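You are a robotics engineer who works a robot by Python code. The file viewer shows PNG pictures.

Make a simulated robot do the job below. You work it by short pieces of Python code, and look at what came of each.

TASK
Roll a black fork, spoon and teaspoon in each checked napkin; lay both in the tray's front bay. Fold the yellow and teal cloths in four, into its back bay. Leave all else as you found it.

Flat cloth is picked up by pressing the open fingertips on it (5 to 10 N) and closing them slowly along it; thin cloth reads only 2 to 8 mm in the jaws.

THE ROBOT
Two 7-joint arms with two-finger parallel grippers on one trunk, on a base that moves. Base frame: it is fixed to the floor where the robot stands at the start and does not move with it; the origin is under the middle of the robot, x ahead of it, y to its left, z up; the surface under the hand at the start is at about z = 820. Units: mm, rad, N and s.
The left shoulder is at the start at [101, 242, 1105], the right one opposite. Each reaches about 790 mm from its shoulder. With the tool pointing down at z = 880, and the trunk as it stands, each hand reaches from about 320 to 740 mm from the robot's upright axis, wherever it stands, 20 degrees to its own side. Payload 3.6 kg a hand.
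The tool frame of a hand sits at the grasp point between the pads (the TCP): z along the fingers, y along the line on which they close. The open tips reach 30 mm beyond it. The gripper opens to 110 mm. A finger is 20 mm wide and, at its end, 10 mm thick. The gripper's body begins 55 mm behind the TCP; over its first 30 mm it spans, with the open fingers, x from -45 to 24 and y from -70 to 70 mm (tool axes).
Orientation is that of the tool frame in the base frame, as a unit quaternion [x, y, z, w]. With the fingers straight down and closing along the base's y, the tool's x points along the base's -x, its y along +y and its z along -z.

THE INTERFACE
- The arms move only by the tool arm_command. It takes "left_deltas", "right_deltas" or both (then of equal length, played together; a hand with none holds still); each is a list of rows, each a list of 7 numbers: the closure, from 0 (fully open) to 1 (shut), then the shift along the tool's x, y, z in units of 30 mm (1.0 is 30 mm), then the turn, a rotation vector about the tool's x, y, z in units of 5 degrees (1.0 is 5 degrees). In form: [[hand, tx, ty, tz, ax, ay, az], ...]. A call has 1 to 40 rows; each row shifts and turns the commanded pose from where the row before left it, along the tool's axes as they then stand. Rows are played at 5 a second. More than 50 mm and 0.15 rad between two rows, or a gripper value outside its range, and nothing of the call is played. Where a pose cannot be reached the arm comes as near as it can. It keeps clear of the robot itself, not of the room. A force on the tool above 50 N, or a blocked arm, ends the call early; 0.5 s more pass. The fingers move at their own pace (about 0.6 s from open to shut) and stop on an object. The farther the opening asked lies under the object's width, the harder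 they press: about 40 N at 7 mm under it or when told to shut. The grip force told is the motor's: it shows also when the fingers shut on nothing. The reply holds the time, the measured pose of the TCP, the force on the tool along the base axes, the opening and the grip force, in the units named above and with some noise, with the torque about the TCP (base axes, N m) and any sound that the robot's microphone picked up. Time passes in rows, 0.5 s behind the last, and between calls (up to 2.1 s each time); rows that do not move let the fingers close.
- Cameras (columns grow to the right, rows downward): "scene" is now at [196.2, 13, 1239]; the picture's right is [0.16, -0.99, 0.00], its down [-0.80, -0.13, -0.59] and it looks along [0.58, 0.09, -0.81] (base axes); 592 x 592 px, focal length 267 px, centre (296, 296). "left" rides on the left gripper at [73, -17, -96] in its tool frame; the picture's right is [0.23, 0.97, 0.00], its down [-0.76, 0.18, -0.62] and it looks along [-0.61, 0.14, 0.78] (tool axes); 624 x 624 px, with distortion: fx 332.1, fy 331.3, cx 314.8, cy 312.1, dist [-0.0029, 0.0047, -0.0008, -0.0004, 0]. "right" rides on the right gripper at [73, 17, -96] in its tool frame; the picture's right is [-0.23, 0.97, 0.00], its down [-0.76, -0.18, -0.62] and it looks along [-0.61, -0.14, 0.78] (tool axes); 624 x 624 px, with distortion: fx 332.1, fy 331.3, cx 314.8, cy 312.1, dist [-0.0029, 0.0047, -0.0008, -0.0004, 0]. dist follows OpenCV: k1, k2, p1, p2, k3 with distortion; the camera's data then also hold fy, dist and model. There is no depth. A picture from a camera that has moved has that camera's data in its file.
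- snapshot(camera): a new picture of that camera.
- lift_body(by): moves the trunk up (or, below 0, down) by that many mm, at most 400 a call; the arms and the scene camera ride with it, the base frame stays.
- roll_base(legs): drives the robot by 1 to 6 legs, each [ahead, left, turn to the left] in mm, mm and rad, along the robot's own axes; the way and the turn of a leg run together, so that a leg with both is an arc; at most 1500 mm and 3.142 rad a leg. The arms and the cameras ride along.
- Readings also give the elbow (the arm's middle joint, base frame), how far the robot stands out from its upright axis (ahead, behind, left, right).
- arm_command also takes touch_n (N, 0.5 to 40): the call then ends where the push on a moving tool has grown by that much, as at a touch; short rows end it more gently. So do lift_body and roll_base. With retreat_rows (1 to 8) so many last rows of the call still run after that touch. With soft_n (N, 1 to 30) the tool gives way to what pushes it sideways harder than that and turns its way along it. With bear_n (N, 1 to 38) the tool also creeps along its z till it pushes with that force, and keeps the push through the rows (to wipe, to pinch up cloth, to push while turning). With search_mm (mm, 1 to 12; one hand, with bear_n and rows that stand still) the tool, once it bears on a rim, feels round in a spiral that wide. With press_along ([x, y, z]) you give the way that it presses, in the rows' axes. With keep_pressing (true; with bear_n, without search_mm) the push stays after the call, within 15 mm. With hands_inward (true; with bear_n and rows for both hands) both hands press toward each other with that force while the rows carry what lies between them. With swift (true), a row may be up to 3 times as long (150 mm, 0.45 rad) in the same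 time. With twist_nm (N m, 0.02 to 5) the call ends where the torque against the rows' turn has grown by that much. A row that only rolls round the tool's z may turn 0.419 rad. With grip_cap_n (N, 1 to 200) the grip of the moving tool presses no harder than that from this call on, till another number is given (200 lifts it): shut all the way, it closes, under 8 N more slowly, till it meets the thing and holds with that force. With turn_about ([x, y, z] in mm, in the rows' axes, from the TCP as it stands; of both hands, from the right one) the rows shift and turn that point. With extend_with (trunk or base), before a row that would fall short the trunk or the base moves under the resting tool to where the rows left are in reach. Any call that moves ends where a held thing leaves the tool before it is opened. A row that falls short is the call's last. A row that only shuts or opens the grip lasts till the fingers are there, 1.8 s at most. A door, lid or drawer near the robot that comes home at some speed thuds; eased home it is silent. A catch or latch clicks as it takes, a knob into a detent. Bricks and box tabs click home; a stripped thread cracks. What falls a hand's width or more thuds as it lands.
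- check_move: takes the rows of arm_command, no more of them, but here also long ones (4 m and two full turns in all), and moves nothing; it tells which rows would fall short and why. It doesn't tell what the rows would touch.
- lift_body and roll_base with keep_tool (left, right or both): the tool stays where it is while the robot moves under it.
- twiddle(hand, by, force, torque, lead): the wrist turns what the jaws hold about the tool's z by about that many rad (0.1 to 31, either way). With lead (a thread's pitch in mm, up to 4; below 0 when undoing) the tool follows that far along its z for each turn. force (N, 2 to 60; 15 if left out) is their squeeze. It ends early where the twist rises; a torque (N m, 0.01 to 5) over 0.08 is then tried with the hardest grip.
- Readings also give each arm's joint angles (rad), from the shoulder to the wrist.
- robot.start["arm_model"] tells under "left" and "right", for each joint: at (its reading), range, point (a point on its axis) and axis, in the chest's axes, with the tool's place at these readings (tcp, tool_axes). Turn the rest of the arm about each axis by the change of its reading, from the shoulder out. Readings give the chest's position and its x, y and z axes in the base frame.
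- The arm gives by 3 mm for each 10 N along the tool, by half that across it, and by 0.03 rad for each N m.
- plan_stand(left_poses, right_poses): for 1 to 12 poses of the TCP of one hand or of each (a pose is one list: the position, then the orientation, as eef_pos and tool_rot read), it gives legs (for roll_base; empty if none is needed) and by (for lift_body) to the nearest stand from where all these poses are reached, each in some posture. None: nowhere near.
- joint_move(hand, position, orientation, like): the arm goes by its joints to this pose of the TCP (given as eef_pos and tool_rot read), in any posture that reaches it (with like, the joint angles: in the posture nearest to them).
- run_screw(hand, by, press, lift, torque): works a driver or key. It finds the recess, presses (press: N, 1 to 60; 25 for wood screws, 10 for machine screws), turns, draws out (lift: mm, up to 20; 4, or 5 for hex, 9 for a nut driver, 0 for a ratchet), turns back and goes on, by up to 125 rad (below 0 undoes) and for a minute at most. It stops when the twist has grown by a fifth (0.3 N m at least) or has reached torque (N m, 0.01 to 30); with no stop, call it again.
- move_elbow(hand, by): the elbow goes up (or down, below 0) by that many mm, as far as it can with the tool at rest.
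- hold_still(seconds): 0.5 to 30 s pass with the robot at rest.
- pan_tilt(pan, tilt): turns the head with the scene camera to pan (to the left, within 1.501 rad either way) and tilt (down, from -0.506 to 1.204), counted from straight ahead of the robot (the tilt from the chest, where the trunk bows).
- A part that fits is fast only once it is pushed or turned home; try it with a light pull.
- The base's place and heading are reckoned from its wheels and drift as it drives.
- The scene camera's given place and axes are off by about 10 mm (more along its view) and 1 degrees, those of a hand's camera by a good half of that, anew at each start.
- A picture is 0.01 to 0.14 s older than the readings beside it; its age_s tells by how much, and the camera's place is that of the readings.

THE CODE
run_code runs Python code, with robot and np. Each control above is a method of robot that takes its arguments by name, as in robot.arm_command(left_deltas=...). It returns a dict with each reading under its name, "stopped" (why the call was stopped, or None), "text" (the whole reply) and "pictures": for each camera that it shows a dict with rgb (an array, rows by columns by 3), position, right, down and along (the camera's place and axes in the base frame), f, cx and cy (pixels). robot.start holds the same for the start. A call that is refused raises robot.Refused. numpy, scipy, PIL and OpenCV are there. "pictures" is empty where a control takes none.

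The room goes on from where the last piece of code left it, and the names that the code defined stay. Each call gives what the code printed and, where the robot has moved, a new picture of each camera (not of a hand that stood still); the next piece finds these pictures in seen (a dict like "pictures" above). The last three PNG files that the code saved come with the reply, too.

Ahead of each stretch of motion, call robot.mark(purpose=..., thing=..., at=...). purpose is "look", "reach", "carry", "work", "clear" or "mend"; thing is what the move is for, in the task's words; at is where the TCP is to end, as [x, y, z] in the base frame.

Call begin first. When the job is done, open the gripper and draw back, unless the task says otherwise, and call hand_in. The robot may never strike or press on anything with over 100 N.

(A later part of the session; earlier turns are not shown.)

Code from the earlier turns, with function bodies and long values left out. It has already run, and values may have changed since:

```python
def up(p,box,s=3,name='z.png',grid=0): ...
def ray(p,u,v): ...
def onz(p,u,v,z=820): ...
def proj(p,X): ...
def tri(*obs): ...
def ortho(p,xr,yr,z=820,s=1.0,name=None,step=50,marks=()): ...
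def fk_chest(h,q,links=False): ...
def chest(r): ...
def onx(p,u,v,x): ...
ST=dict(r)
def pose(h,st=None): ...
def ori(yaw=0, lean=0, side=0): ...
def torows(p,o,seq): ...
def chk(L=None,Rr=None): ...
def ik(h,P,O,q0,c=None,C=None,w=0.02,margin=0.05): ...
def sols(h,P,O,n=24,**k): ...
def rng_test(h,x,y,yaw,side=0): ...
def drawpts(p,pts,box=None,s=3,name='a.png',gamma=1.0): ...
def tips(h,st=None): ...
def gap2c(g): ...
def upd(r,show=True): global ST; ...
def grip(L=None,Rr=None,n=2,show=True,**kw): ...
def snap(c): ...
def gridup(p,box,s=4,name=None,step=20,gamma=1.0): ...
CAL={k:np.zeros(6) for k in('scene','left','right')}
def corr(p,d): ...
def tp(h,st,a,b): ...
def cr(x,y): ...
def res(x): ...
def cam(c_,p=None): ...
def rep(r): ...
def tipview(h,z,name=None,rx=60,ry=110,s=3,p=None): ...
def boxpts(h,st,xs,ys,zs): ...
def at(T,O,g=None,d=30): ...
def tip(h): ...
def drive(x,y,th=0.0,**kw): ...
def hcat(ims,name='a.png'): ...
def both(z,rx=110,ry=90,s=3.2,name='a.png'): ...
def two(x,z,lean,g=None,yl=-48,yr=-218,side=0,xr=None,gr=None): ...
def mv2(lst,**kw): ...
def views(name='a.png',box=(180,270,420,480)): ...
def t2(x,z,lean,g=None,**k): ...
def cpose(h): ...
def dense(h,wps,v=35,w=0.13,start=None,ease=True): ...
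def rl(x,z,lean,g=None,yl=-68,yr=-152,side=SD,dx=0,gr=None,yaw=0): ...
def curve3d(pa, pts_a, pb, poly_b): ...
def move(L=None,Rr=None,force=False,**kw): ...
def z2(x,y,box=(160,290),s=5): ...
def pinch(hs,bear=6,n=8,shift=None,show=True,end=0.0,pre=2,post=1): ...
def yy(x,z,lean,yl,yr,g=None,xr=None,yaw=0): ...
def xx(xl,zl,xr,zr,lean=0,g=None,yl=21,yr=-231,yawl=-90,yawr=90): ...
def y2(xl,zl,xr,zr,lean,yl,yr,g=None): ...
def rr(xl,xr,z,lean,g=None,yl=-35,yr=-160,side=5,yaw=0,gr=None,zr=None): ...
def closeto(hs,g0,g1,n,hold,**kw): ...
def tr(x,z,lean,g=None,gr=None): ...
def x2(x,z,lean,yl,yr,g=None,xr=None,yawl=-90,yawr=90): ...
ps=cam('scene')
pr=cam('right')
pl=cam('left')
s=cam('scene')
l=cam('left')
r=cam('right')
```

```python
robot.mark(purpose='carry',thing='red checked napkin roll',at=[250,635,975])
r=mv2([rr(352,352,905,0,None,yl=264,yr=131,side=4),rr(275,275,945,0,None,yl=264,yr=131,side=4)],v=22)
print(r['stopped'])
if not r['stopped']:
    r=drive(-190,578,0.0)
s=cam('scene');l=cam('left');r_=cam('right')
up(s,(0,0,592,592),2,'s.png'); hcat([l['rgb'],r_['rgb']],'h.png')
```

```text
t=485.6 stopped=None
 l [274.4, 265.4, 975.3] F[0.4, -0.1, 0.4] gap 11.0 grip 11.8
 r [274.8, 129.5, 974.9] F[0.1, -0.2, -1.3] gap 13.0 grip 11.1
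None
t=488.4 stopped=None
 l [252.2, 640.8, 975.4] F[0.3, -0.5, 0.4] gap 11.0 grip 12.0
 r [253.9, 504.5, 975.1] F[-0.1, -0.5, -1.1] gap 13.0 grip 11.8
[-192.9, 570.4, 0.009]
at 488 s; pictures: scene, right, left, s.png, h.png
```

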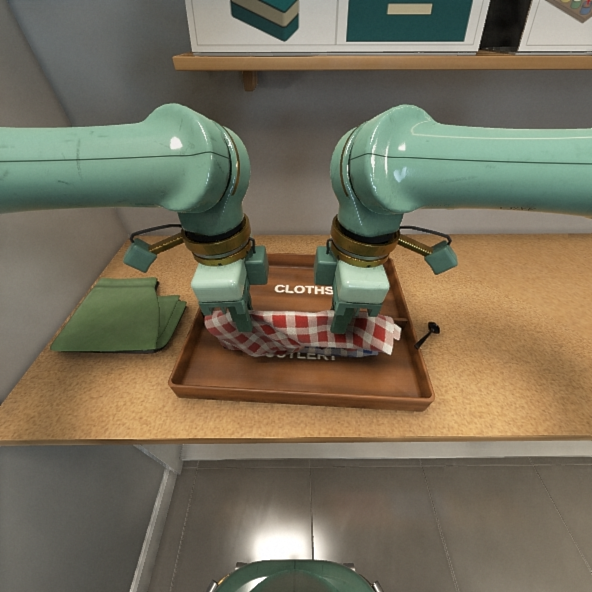

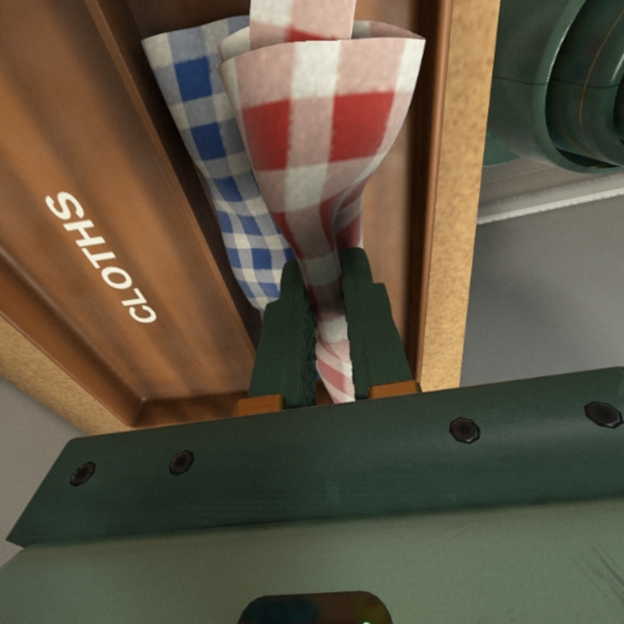

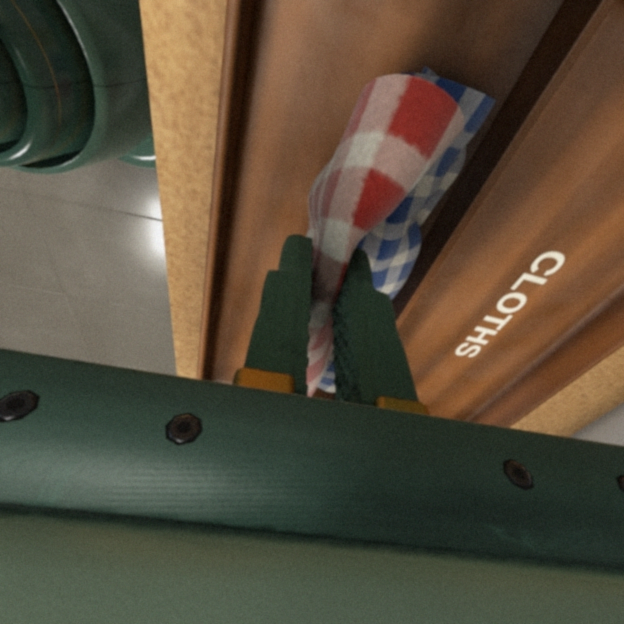

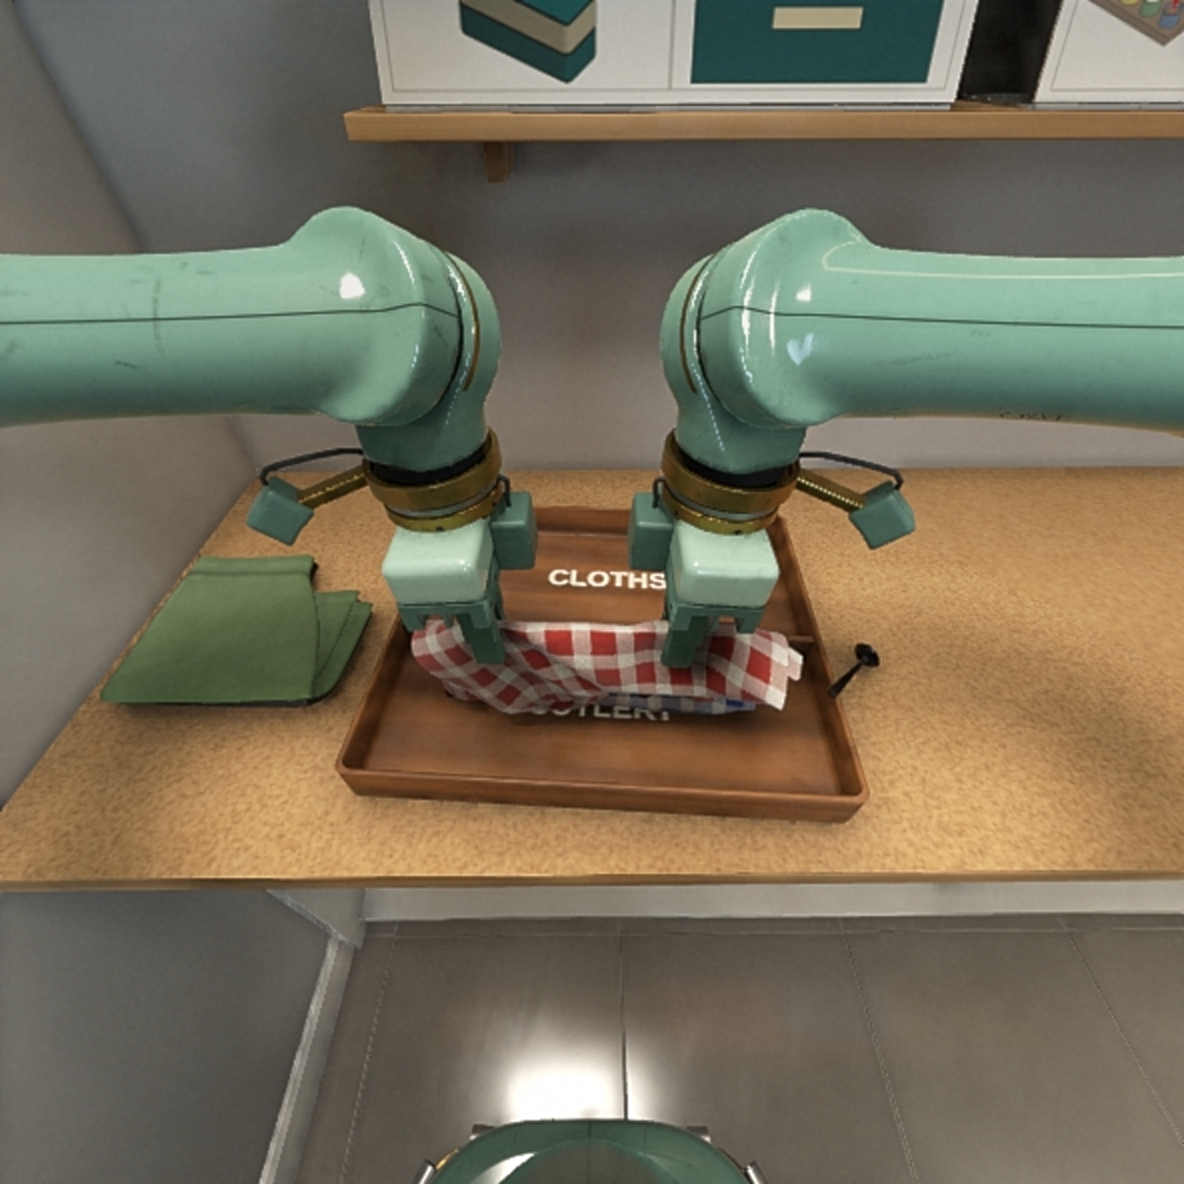

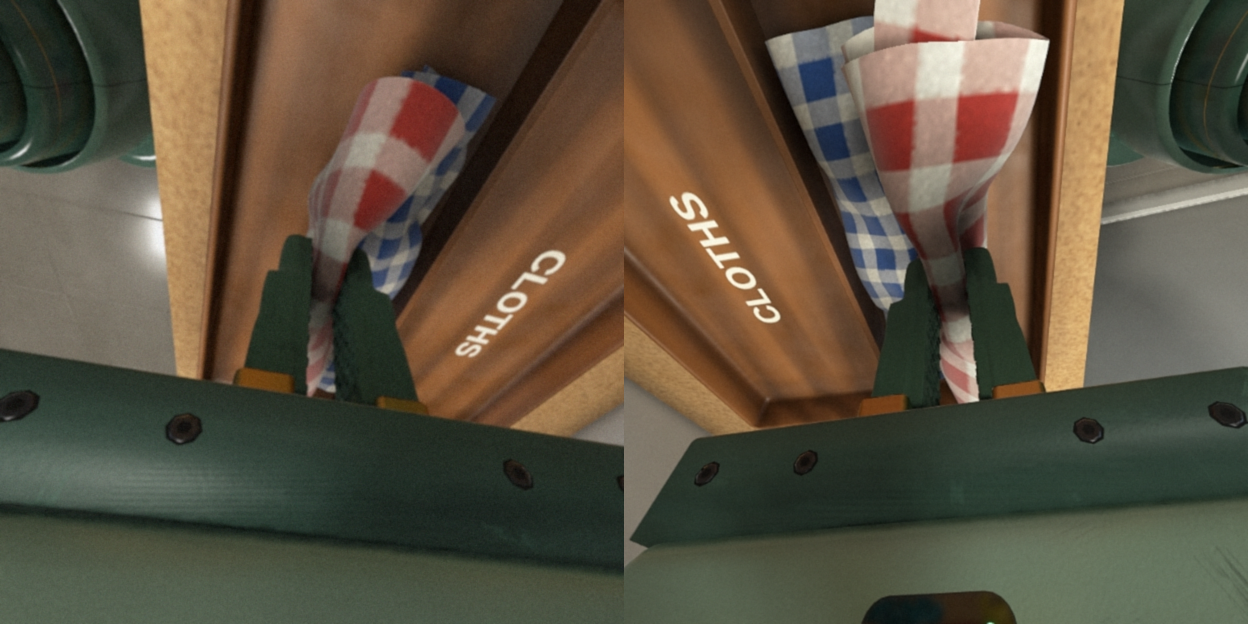

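```python
print(r['text'])
gridup(s,(380,290,470,380),10,'a.png',step=10,gamma=0.7)
gridup(s,(190,280,420,390),6,'b.png',step=20,gamma=0.7)
ortho(s,(130,560),(250,820),820,2,'c.png')
print(robot.hold_still(seconds=1.0)['text'])
```

```text
t: 488.4
left_eef_pos: [252.2, 640.8, 975.4]
left_tool_rot: [0.704, 0.71, -0.025, 0.025]
left_contact_force: [0.3, -0.5, 0.4]
left_ft_torque: [0.04, 0.09, 0.03]
left_finger_gap: 11.0
left_grip_force: 12.0
left_joint angles: [1.993, 0.499, -1.618, 1.946, 2.318, -1.787, 0.429]
left_elbow: [184.0, 937.1, 1165.1]
right_eef_pos: [253.9, 504.5, 975.1]
right_tool_rot: [0.71, -0.703, -0.022, -0.024]
right_contact_force: [-0.1, -0.5, -1.1]
right_ft_torque: [0.08, 0.0, 0.01]
right_finger_gap: 13.0
right_grip_force: 11.8
right_joint angles: [1.995, 0.483, -1.62, 1.936, 2.316, -1.791, 0.429]
right_elbow: [189.8, 209.9, 1166.1]
trunk travel left (down, up): [-227.0, 536.0]
robot x, y, heading: [-192.9, 570.4, 0.009]
stands out: [500.0, 310.0, 420.0, 420.0]
chest position: [-115.0, 568.5, 1113.5]
chest axes: [[0.9752, 0.0056, -0.2214], [-0.0056, 1.0, 0.0008], [0.2214, 0.0005, 0.9752]]
head pan, tilt: [0.0, 0.799]
t: 490.2
left_eef_pos: [252.5, 641.7, 975.1]
left_tool_rot: [0.704, 0.71, -0.025, 0.025]
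left_contact_force: [0.1, 0.2, 0.1]
left_mean force: [0.07, 0.22, 0.25]
left_ft_torque: [-0.06, 0.07, 0.03]
left_finger_gap: 11.0
left_grip_force: 12.7
left_joint angles: [1.995, 0.499, -1.618, 1.946, 2.318, -1.787, 0.429]
left_elbow: [184.0, 937.1, 1165.1]
right_eef_pos: [254.2, 505.6, 974.9]
right_tool_rot: [0.71, -0.703, -0.023, -0.024]
right_contact_force: [-0.1, -0.3, -1.3]
right_mean force: [-0.04, -0.32, -1.27]
right_ft_torque: [0.07, 0.0, 0.01]
right_finger_gap: 13.0
right_grip_force: 11.5
right_joint angles: [1.993, 0.483, -1.62, 1.936, 2.316, -1.791, 0.429]
right_elbow: [191.1, 210.0, 1165.9]
trunk travel left (down, up): [-227.0, 536.0]
robot x, y, heading: [-192.9, 570.4, 0.009]
stands out: [500.0, 310.0, 420.0, 420.0]
chest position: [-114.7, 569.3, 1113.4]
chest axes: [[0.9751, 0.0056, -0.2216], [-0.0057, 1.0, 0.0], [0.2216, 0.0013, 0.9751]]
head pan, tilt: [0.0, 0.799]
at 490 s; pictures: scene, a.png, b.png, c.png
```

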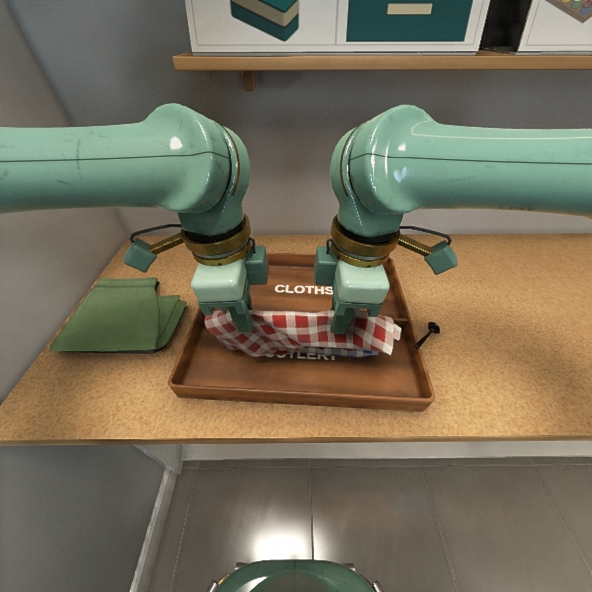

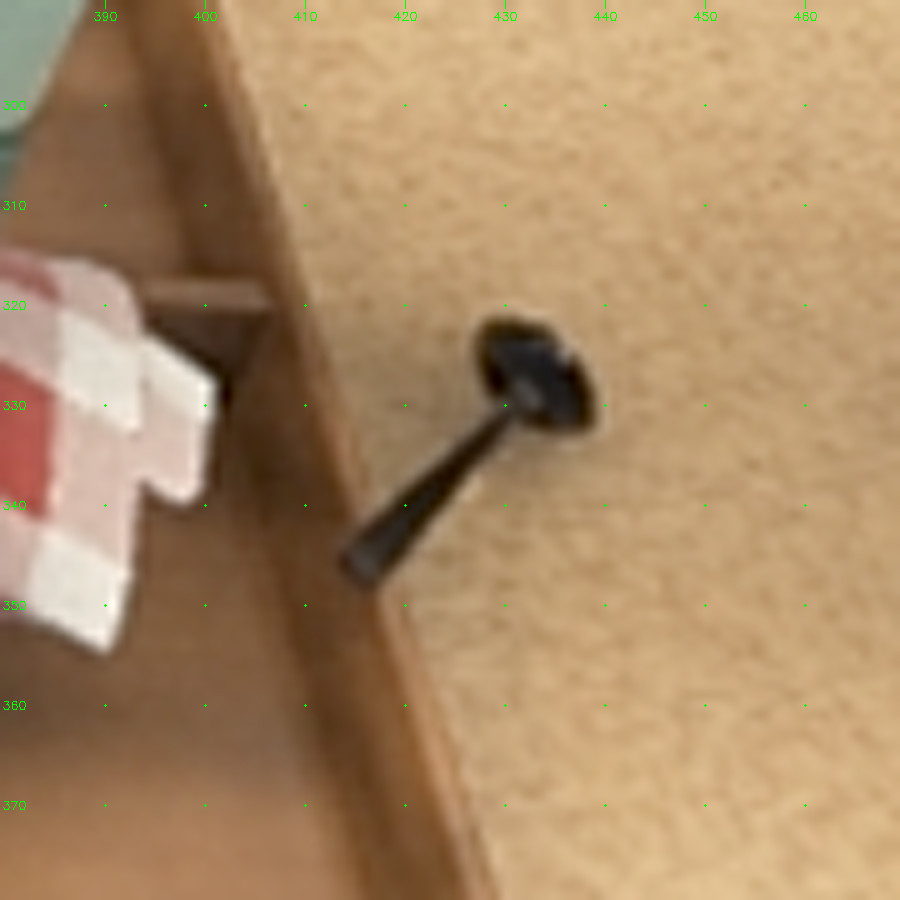

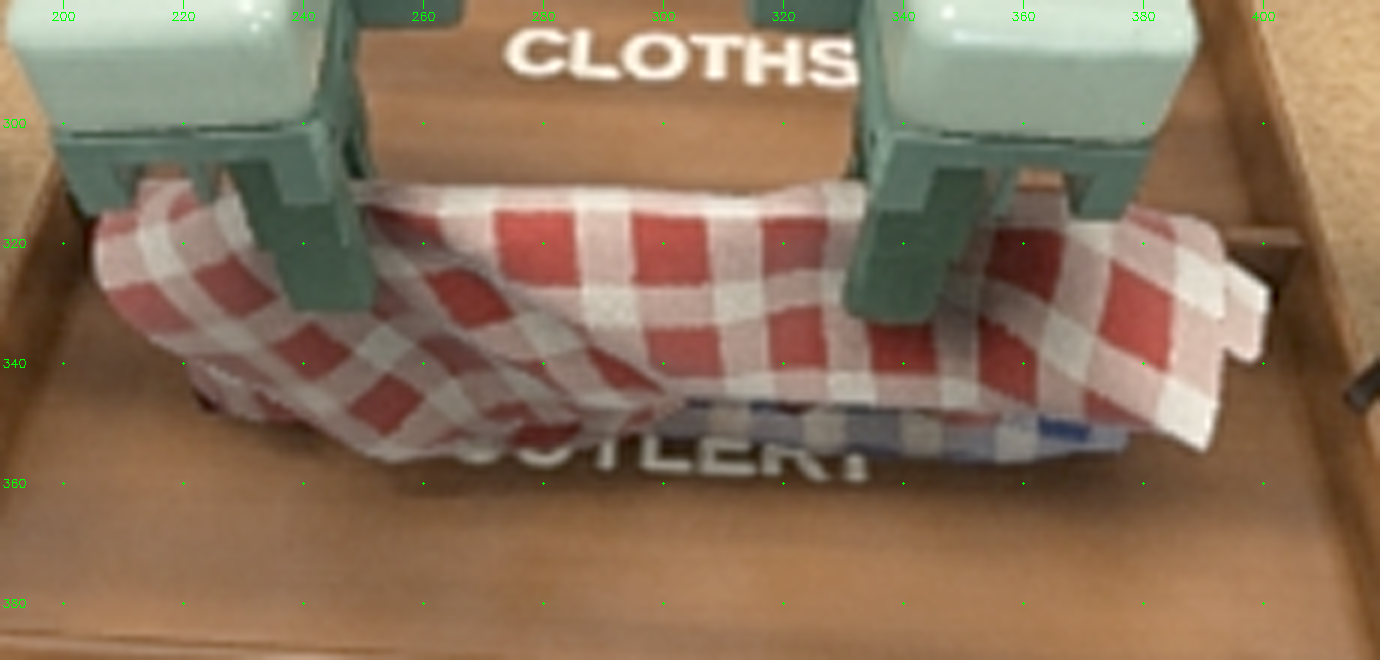

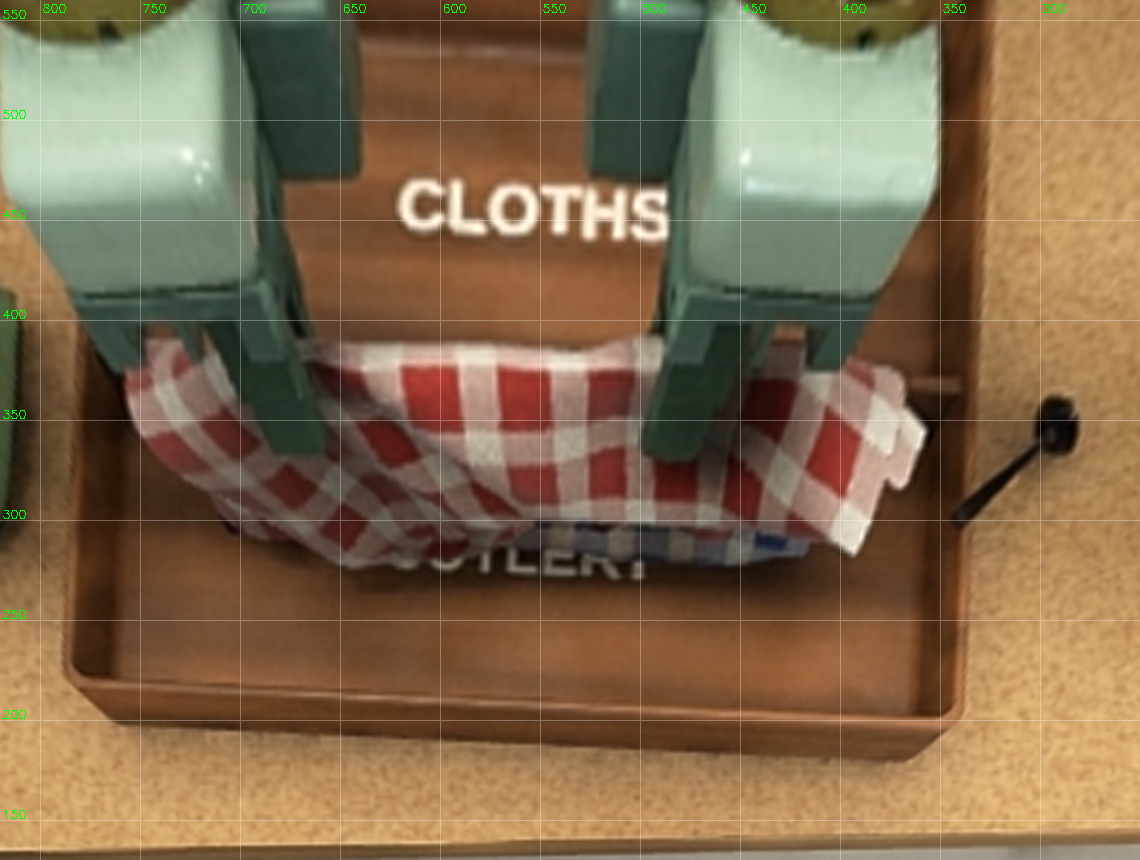

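```python
import linecache
fn=rr.__code__.co_filename
ks=[k for k in linecache.cache if k[:5]==fn[:5]]
s=cam('scene')
def onx(p,u,v,x):
    o,d=ray(p,u,v); return (o+d*(x-o[0])/d[0]).round(1)
for uv in [(255,356),(222,347),(285,354),(390,354),(340,346),(206,322),(400,330),(300,311),(245,331),(338,332)]:
    print(uv,[onx(s,*uv,x) for x in (237,253,268)])
print('spoon',onz(s,433,327,826),onz(s,415,347,861))
for k in ks:
    n=int(k[4:])
    if n<100: print(k,end=' ')
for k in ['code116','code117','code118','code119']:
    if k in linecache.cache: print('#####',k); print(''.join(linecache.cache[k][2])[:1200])
S_tray2=s
```

```text
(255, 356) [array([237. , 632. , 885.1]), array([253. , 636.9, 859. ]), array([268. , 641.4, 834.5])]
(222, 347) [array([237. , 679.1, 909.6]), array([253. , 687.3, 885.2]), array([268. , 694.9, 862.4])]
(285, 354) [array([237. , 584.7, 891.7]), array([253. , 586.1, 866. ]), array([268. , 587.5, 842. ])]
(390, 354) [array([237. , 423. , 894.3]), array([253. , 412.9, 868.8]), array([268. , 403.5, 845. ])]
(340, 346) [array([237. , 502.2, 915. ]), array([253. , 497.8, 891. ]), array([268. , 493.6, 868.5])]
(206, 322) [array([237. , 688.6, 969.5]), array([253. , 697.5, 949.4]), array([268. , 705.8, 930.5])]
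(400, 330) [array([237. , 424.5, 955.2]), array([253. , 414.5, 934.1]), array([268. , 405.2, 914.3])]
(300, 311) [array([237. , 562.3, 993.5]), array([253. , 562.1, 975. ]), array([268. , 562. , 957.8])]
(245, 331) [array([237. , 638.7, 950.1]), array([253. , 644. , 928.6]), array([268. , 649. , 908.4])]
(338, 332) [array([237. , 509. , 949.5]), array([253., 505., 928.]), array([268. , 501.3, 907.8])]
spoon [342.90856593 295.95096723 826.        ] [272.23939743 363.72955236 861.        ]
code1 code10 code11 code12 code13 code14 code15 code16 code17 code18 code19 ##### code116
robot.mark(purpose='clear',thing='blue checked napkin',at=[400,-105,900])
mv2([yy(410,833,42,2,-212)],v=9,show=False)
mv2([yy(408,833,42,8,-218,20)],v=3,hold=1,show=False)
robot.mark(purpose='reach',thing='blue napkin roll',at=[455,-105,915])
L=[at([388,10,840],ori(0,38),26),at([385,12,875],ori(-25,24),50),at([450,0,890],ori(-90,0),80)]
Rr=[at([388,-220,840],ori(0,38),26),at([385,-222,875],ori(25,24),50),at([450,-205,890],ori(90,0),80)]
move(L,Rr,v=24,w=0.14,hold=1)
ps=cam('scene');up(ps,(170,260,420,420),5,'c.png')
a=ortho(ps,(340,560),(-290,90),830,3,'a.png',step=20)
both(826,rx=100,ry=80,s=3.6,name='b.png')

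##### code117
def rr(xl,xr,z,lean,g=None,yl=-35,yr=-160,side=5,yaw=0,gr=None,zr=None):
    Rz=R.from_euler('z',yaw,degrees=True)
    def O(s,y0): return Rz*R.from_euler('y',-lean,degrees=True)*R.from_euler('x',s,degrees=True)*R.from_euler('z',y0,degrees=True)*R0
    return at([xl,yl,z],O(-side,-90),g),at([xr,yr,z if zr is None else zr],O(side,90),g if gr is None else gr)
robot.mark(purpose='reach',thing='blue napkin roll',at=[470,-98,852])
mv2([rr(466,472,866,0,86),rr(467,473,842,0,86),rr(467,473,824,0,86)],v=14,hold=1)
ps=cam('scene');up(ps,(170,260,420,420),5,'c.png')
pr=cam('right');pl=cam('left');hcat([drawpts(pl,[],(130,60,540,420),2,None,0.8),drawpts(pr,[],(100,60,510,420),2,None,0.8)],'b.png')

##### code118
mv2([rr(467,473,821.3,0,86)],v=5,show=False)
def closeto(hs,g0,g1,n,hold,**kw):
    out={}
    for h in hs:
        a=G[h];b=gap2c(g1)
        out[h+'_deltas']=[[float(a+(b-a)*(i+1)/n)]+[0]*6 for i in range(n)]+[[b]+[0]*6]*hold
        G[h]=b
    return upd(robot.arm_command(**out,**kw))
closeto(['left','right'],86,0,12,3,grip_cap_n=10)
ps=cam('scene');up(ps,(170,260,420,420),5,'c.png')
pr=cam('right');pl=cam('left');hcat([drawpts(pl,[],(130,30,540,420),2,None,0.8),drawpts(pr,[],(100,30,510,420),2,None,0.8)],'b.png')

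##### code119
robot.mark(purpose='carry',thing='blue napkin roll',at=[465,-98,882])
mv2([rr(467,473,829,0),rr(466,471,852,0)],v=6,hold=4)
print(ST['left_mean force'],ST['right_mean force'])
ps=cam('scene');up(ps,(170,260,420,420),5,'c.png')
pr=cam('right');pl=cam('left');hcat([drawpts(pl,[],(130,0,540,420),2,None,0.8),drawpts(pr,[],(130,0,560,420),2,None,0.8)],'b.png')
at 490 s; pictures: none, as the robot has not moved
```

```python
robot.mark(purpose='mend',thing='red napkin roll',at=[430,185,950])
r=mv2([rr(256,257,965,0,None,yl=640,yr=507,side=4),rr(285,286,990,0,None,yl=640,yr=507,side=4)],v=12)
s0=cam('scene')
if not r['stopped']:
    r=drive(-160,95,0.0)
s=cam('scene');l=cam('left');r_=cam('right')
hcat([drawpts(s0,[],(170,230,450,420),2.5,None,0.8),drawpts(s,[],(170,230,450,420),2.5,None,0.8)],'a.png')
print(tip('left'),tip('right'))
```

```text
t=491.5 stopped=None
 l [285.5, 642.9, 1019.7] F[0.2, 0.0, 0.3] gap 11.0 grip 11.7
 r [286.5, 505.8, 1020.2] F[-0.1, -0.3, -1.4] gap 13.0 grip 11.1
t=508.1 stopped=None
 l [316.0, 185.4, 1020.0] F[0.3, 0.3, 0.3] gap 11.0 grip 12.3
 r [315.8, 48.1, 1019.6] F[-0.1, -0.4, -1.3] gap 13.0 grip 11.3
[-162.3, 115.1, 0.0]
[315.90625075 183.28141079 990.07504735] [315.89304779  50.04944723 989.66355068]
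at 508 s; pictures: scene, right, left, a.png
```

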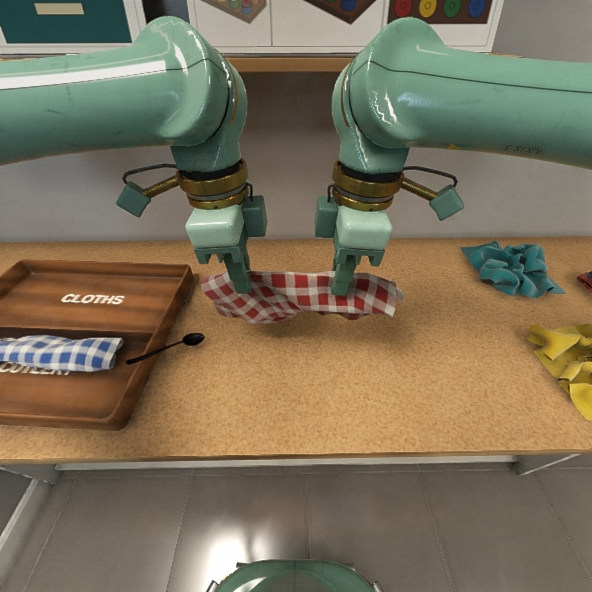

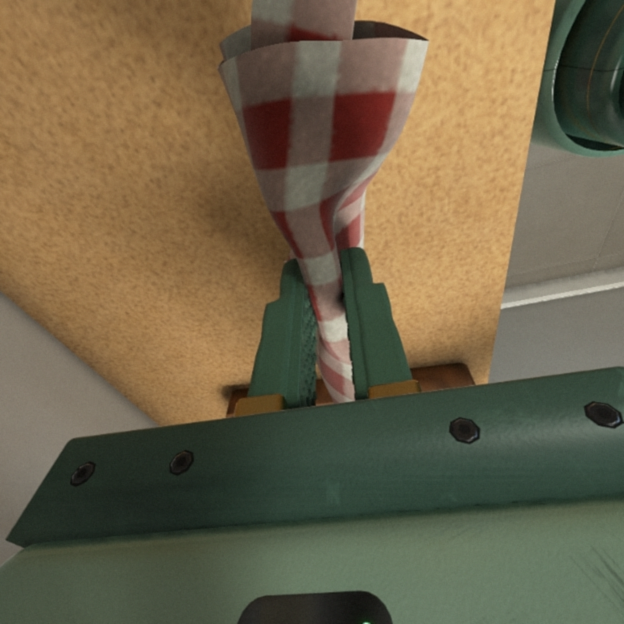

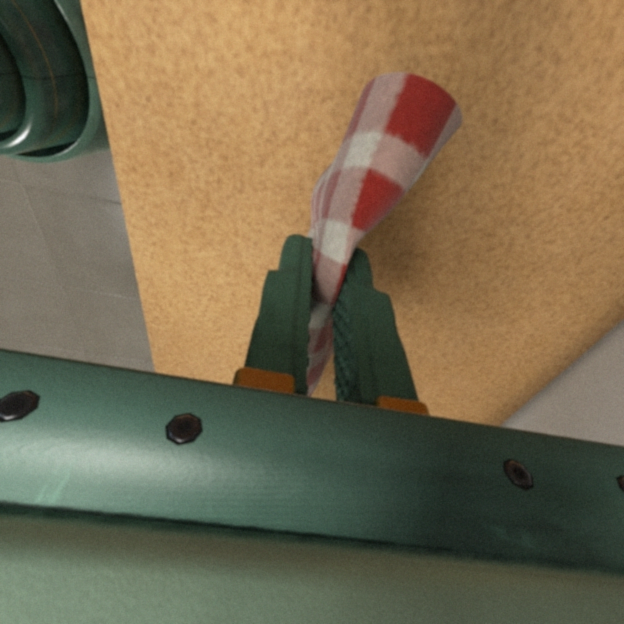

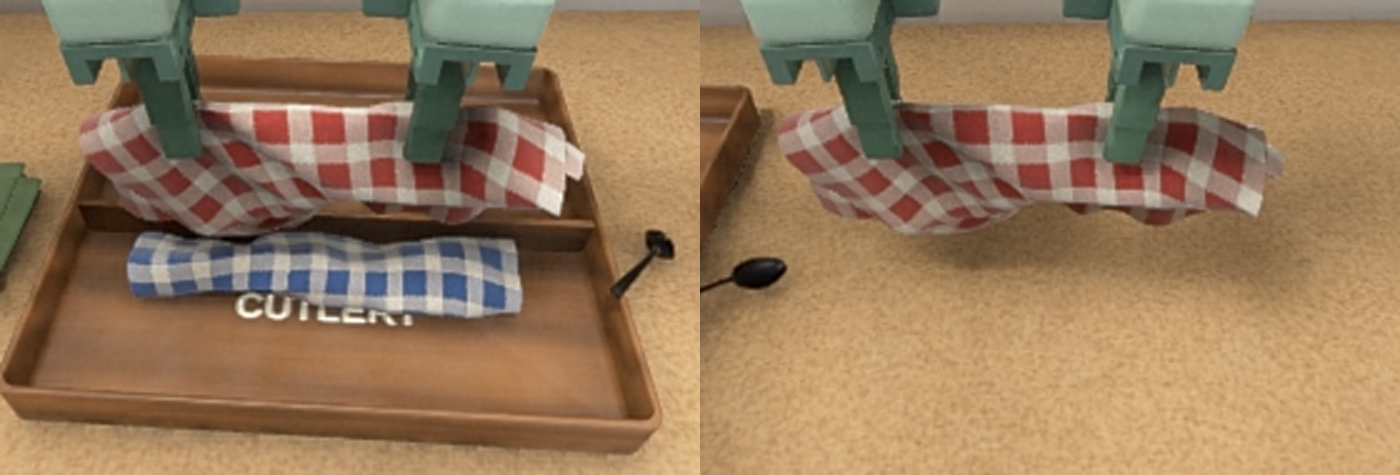

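```python
S_a=s;S_b=s0
robot.mark(purpose='mend',thing='red napkin roll',at=[405,100,856])
def t_(x,z,lean=0,g=None): return rr(x,x,z,lean,g,yl=166,yr=33,side=4)
r=mv2([t_(400,950),t_(452,905,3),t_(445,880,3),t_(425,850,2),t_(408,836,0)],v=18,hold=1)
ps=cam('scene');up(ps,(190,250,440,400),5,'c.png')
both(826,rx=110,ry=130,s=2.8,name='b.png')
```

```text
t=512.0 stopped=None
 l [408.2, 167.7, 865.7] F[0.2, 0.5, 0.2] gap 11.0 grip 12.0
 r [407.3, 31.1, 866.0] F[0.3, -0.5, 0.1] gap 11.6 grip 12.5
at 512 s; pictures: scene, right, left, c.png, b.png
```

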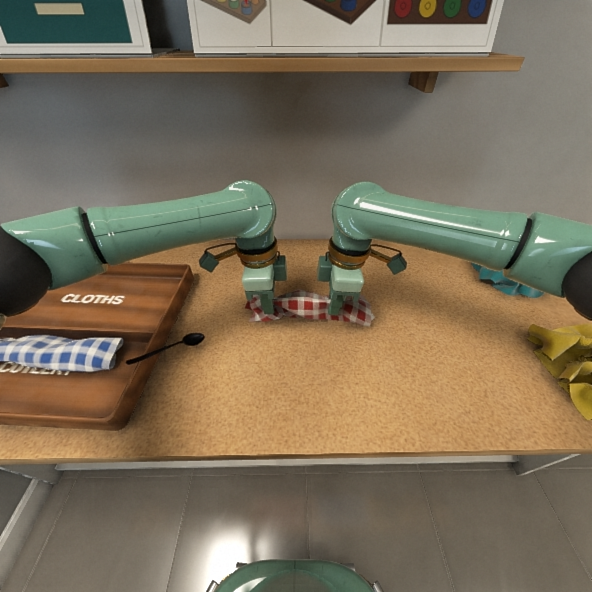

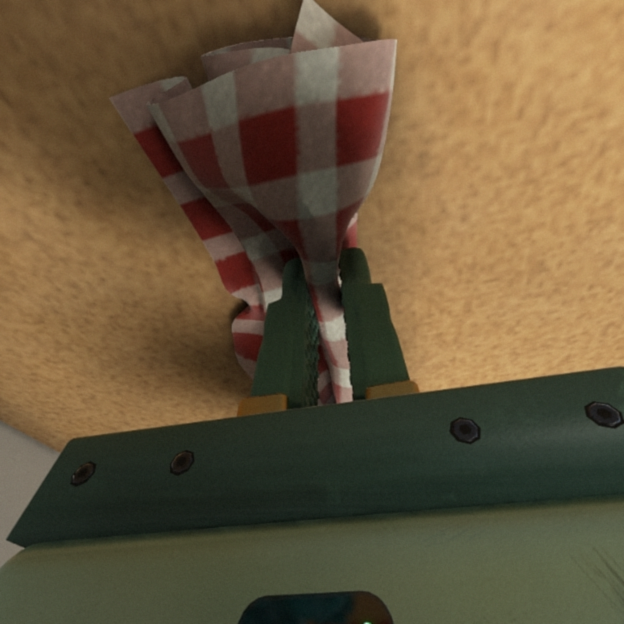

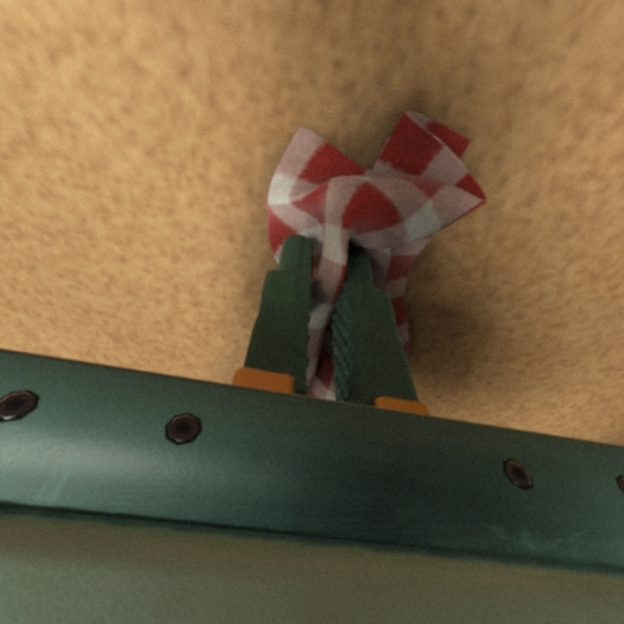

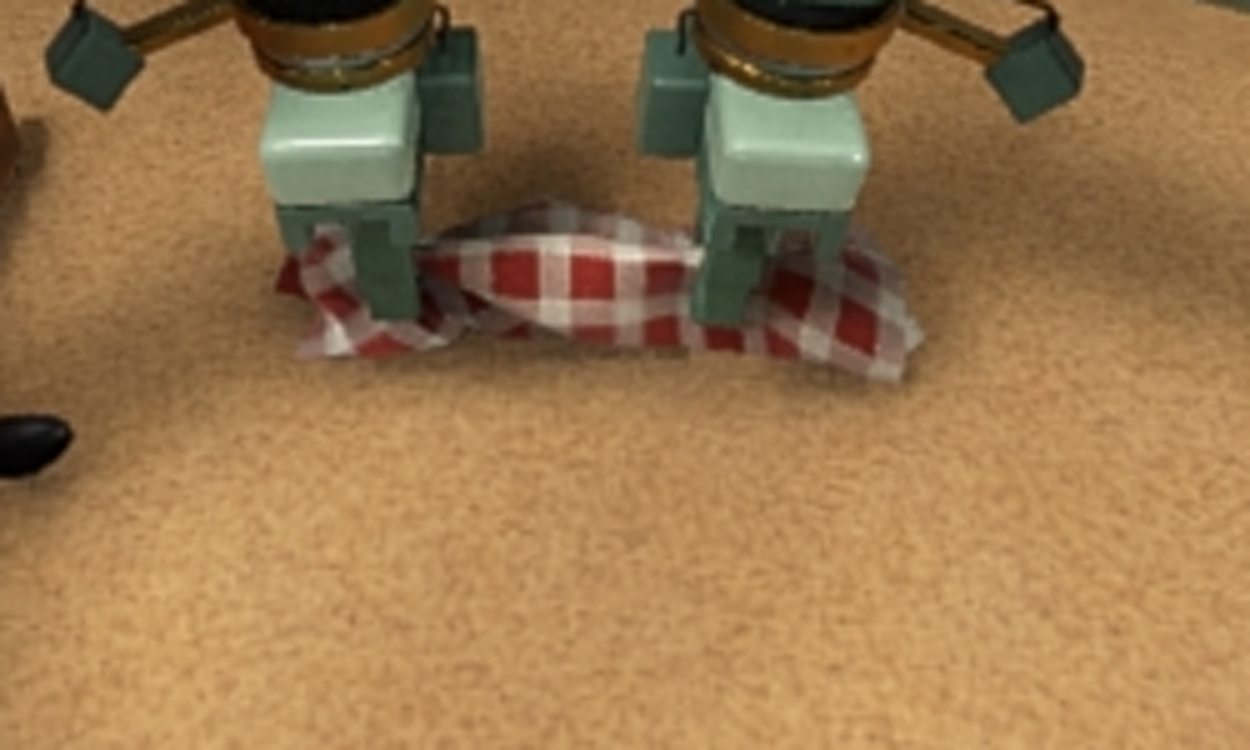

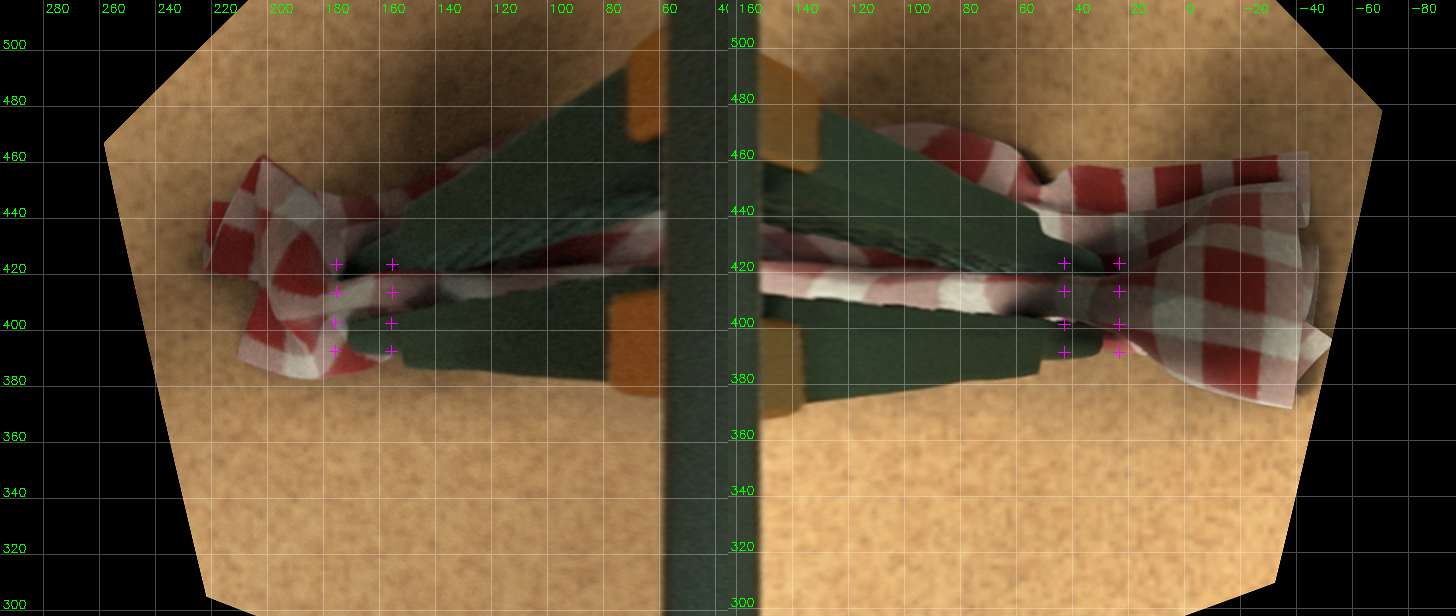

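```python
r=mv2([t_(392,829,3)],v=8,show=False)
robot.mark(purpose='clear',thing='red napkin roll',at=[430,100,930])
closeto(['left','right'],12,46,4,1)
mv2([rr(390,390,865,2,50,yl=176,yr=24,side=3),rr(415,415,900,2,44,yl=205,yr=-10,side=0)],v=20,hold=1)
ps=cam('scene');up(ps,(190,250,440,400),5,'c.png')
both(826,rx=110,ry=130,s=2.8,name='b.png')
```

```text
t=516.4 stopped=None
 l [390.1, 168.1, 859.2] F[0.3, 0.3, 0.2] gap 45.8 grip 0.1
 r [392.0, 31.0, 863.6] F[0.1, -0.6, -0.4] gap 45.8 grip 0.0
t=518.1 stopped=None
 l [413.8, 204.9, 929.3] F[-0.1, 0.4, 0.3] gap 43.8 grip 0.0
 r [413.1, -10.6, 925.0] F[0.1, -0.4, -0.4] gap 43.8 grip 0.1
at 518 s; pictures: scene, right, left, c.png, b.png
```

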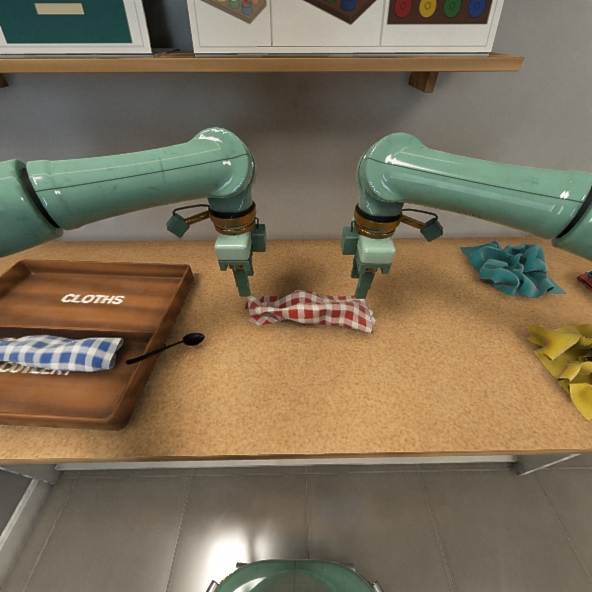

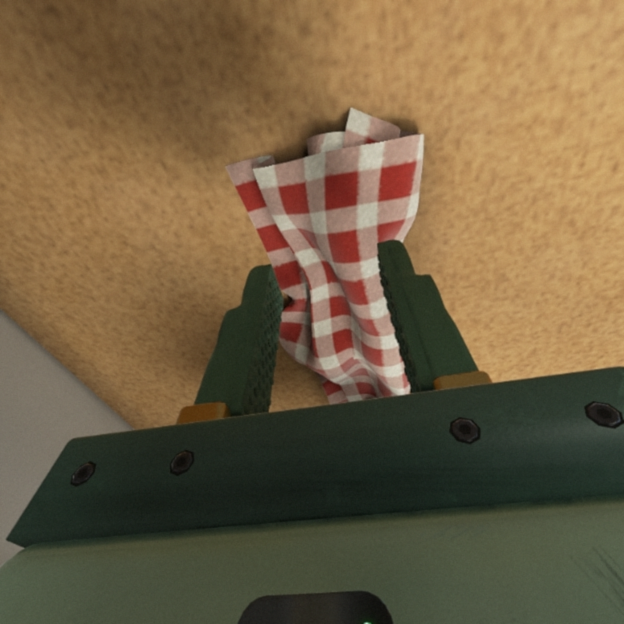

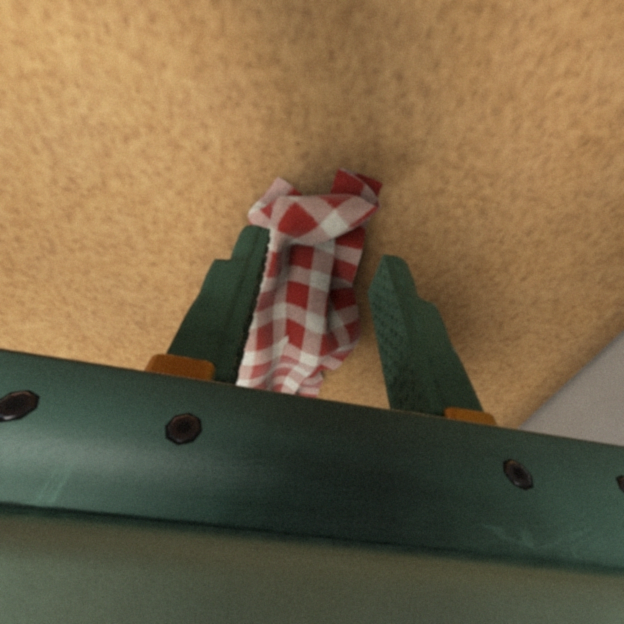

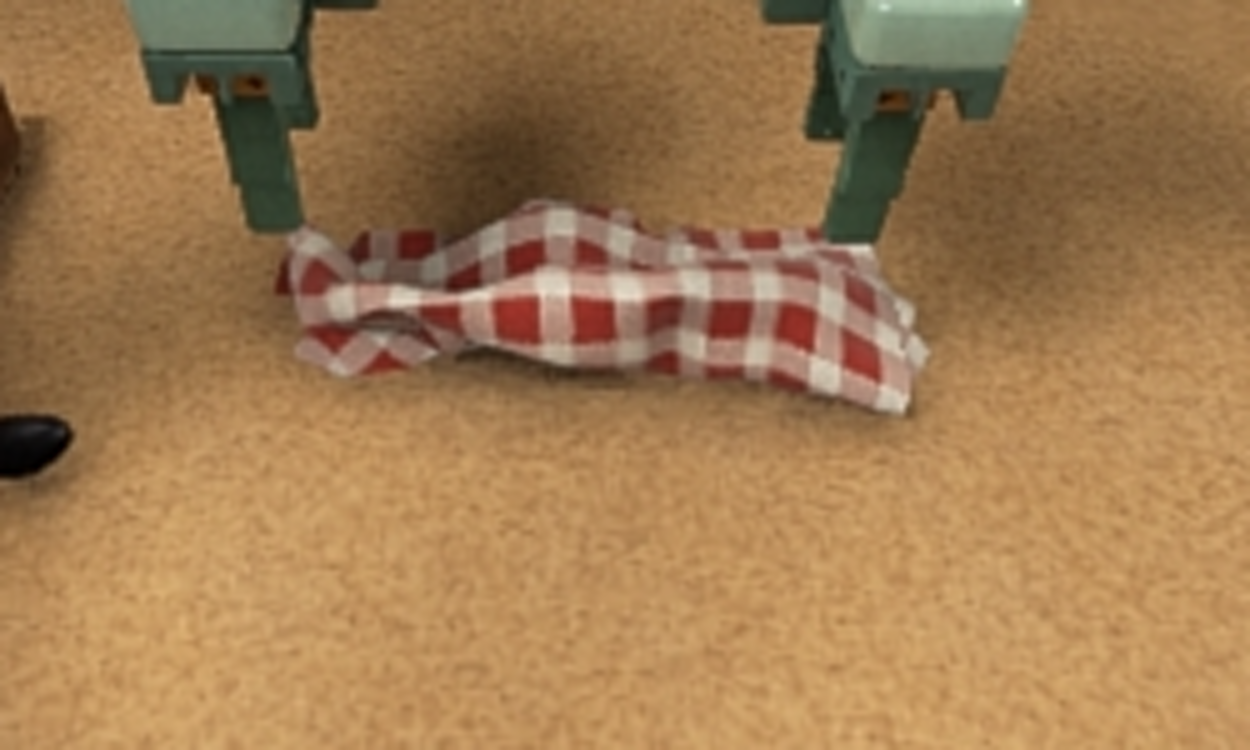

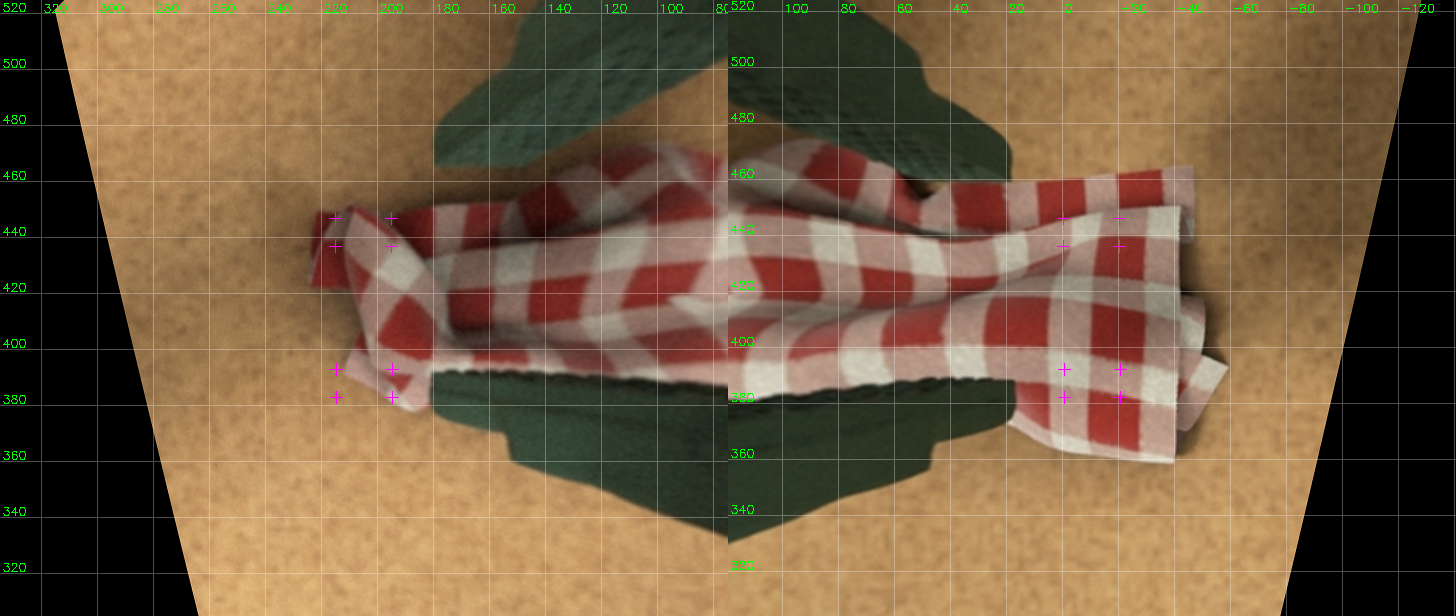

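```python
pl=cam('left');pr=cam('right');ps=cam('scene')
a=gridup(pl,(230,150,410,370),4,None,step=20,gamma=0.7);b=gridup(pr,(210,90,440,310),4,None,step=20,gamma=0.7)
hcat([a,b],'a.png')
gridup(ps,(235,280,385,345),9,'c.png',step=10,gamma=0.8)
PL1,PR1,PS1=pl,pr,ps
print(pose('left'),pose('right'))
```

```text
(array([413.8, 204.9, 929.3]), Rotation.from_matrix(array([[-0.00563089,  0.99935901,  0.03535333],
                            [ 0.999983  ,  0.00568089, -0.00131398],
                            [-0.00151397,  0.03534533, -0.99937401]]))) (array([413.1, -10.6, 925. ]), Rotation.from_matrix(array([[ 0.00294307, -0.99946699,  0.03251275],
                            [-0.999971  , -0.00271306,  0.00711616],
                            [-0.00702416, -0.03253275, -0.99944599]])))
at 518 s; pictures: a.png, c.png
```

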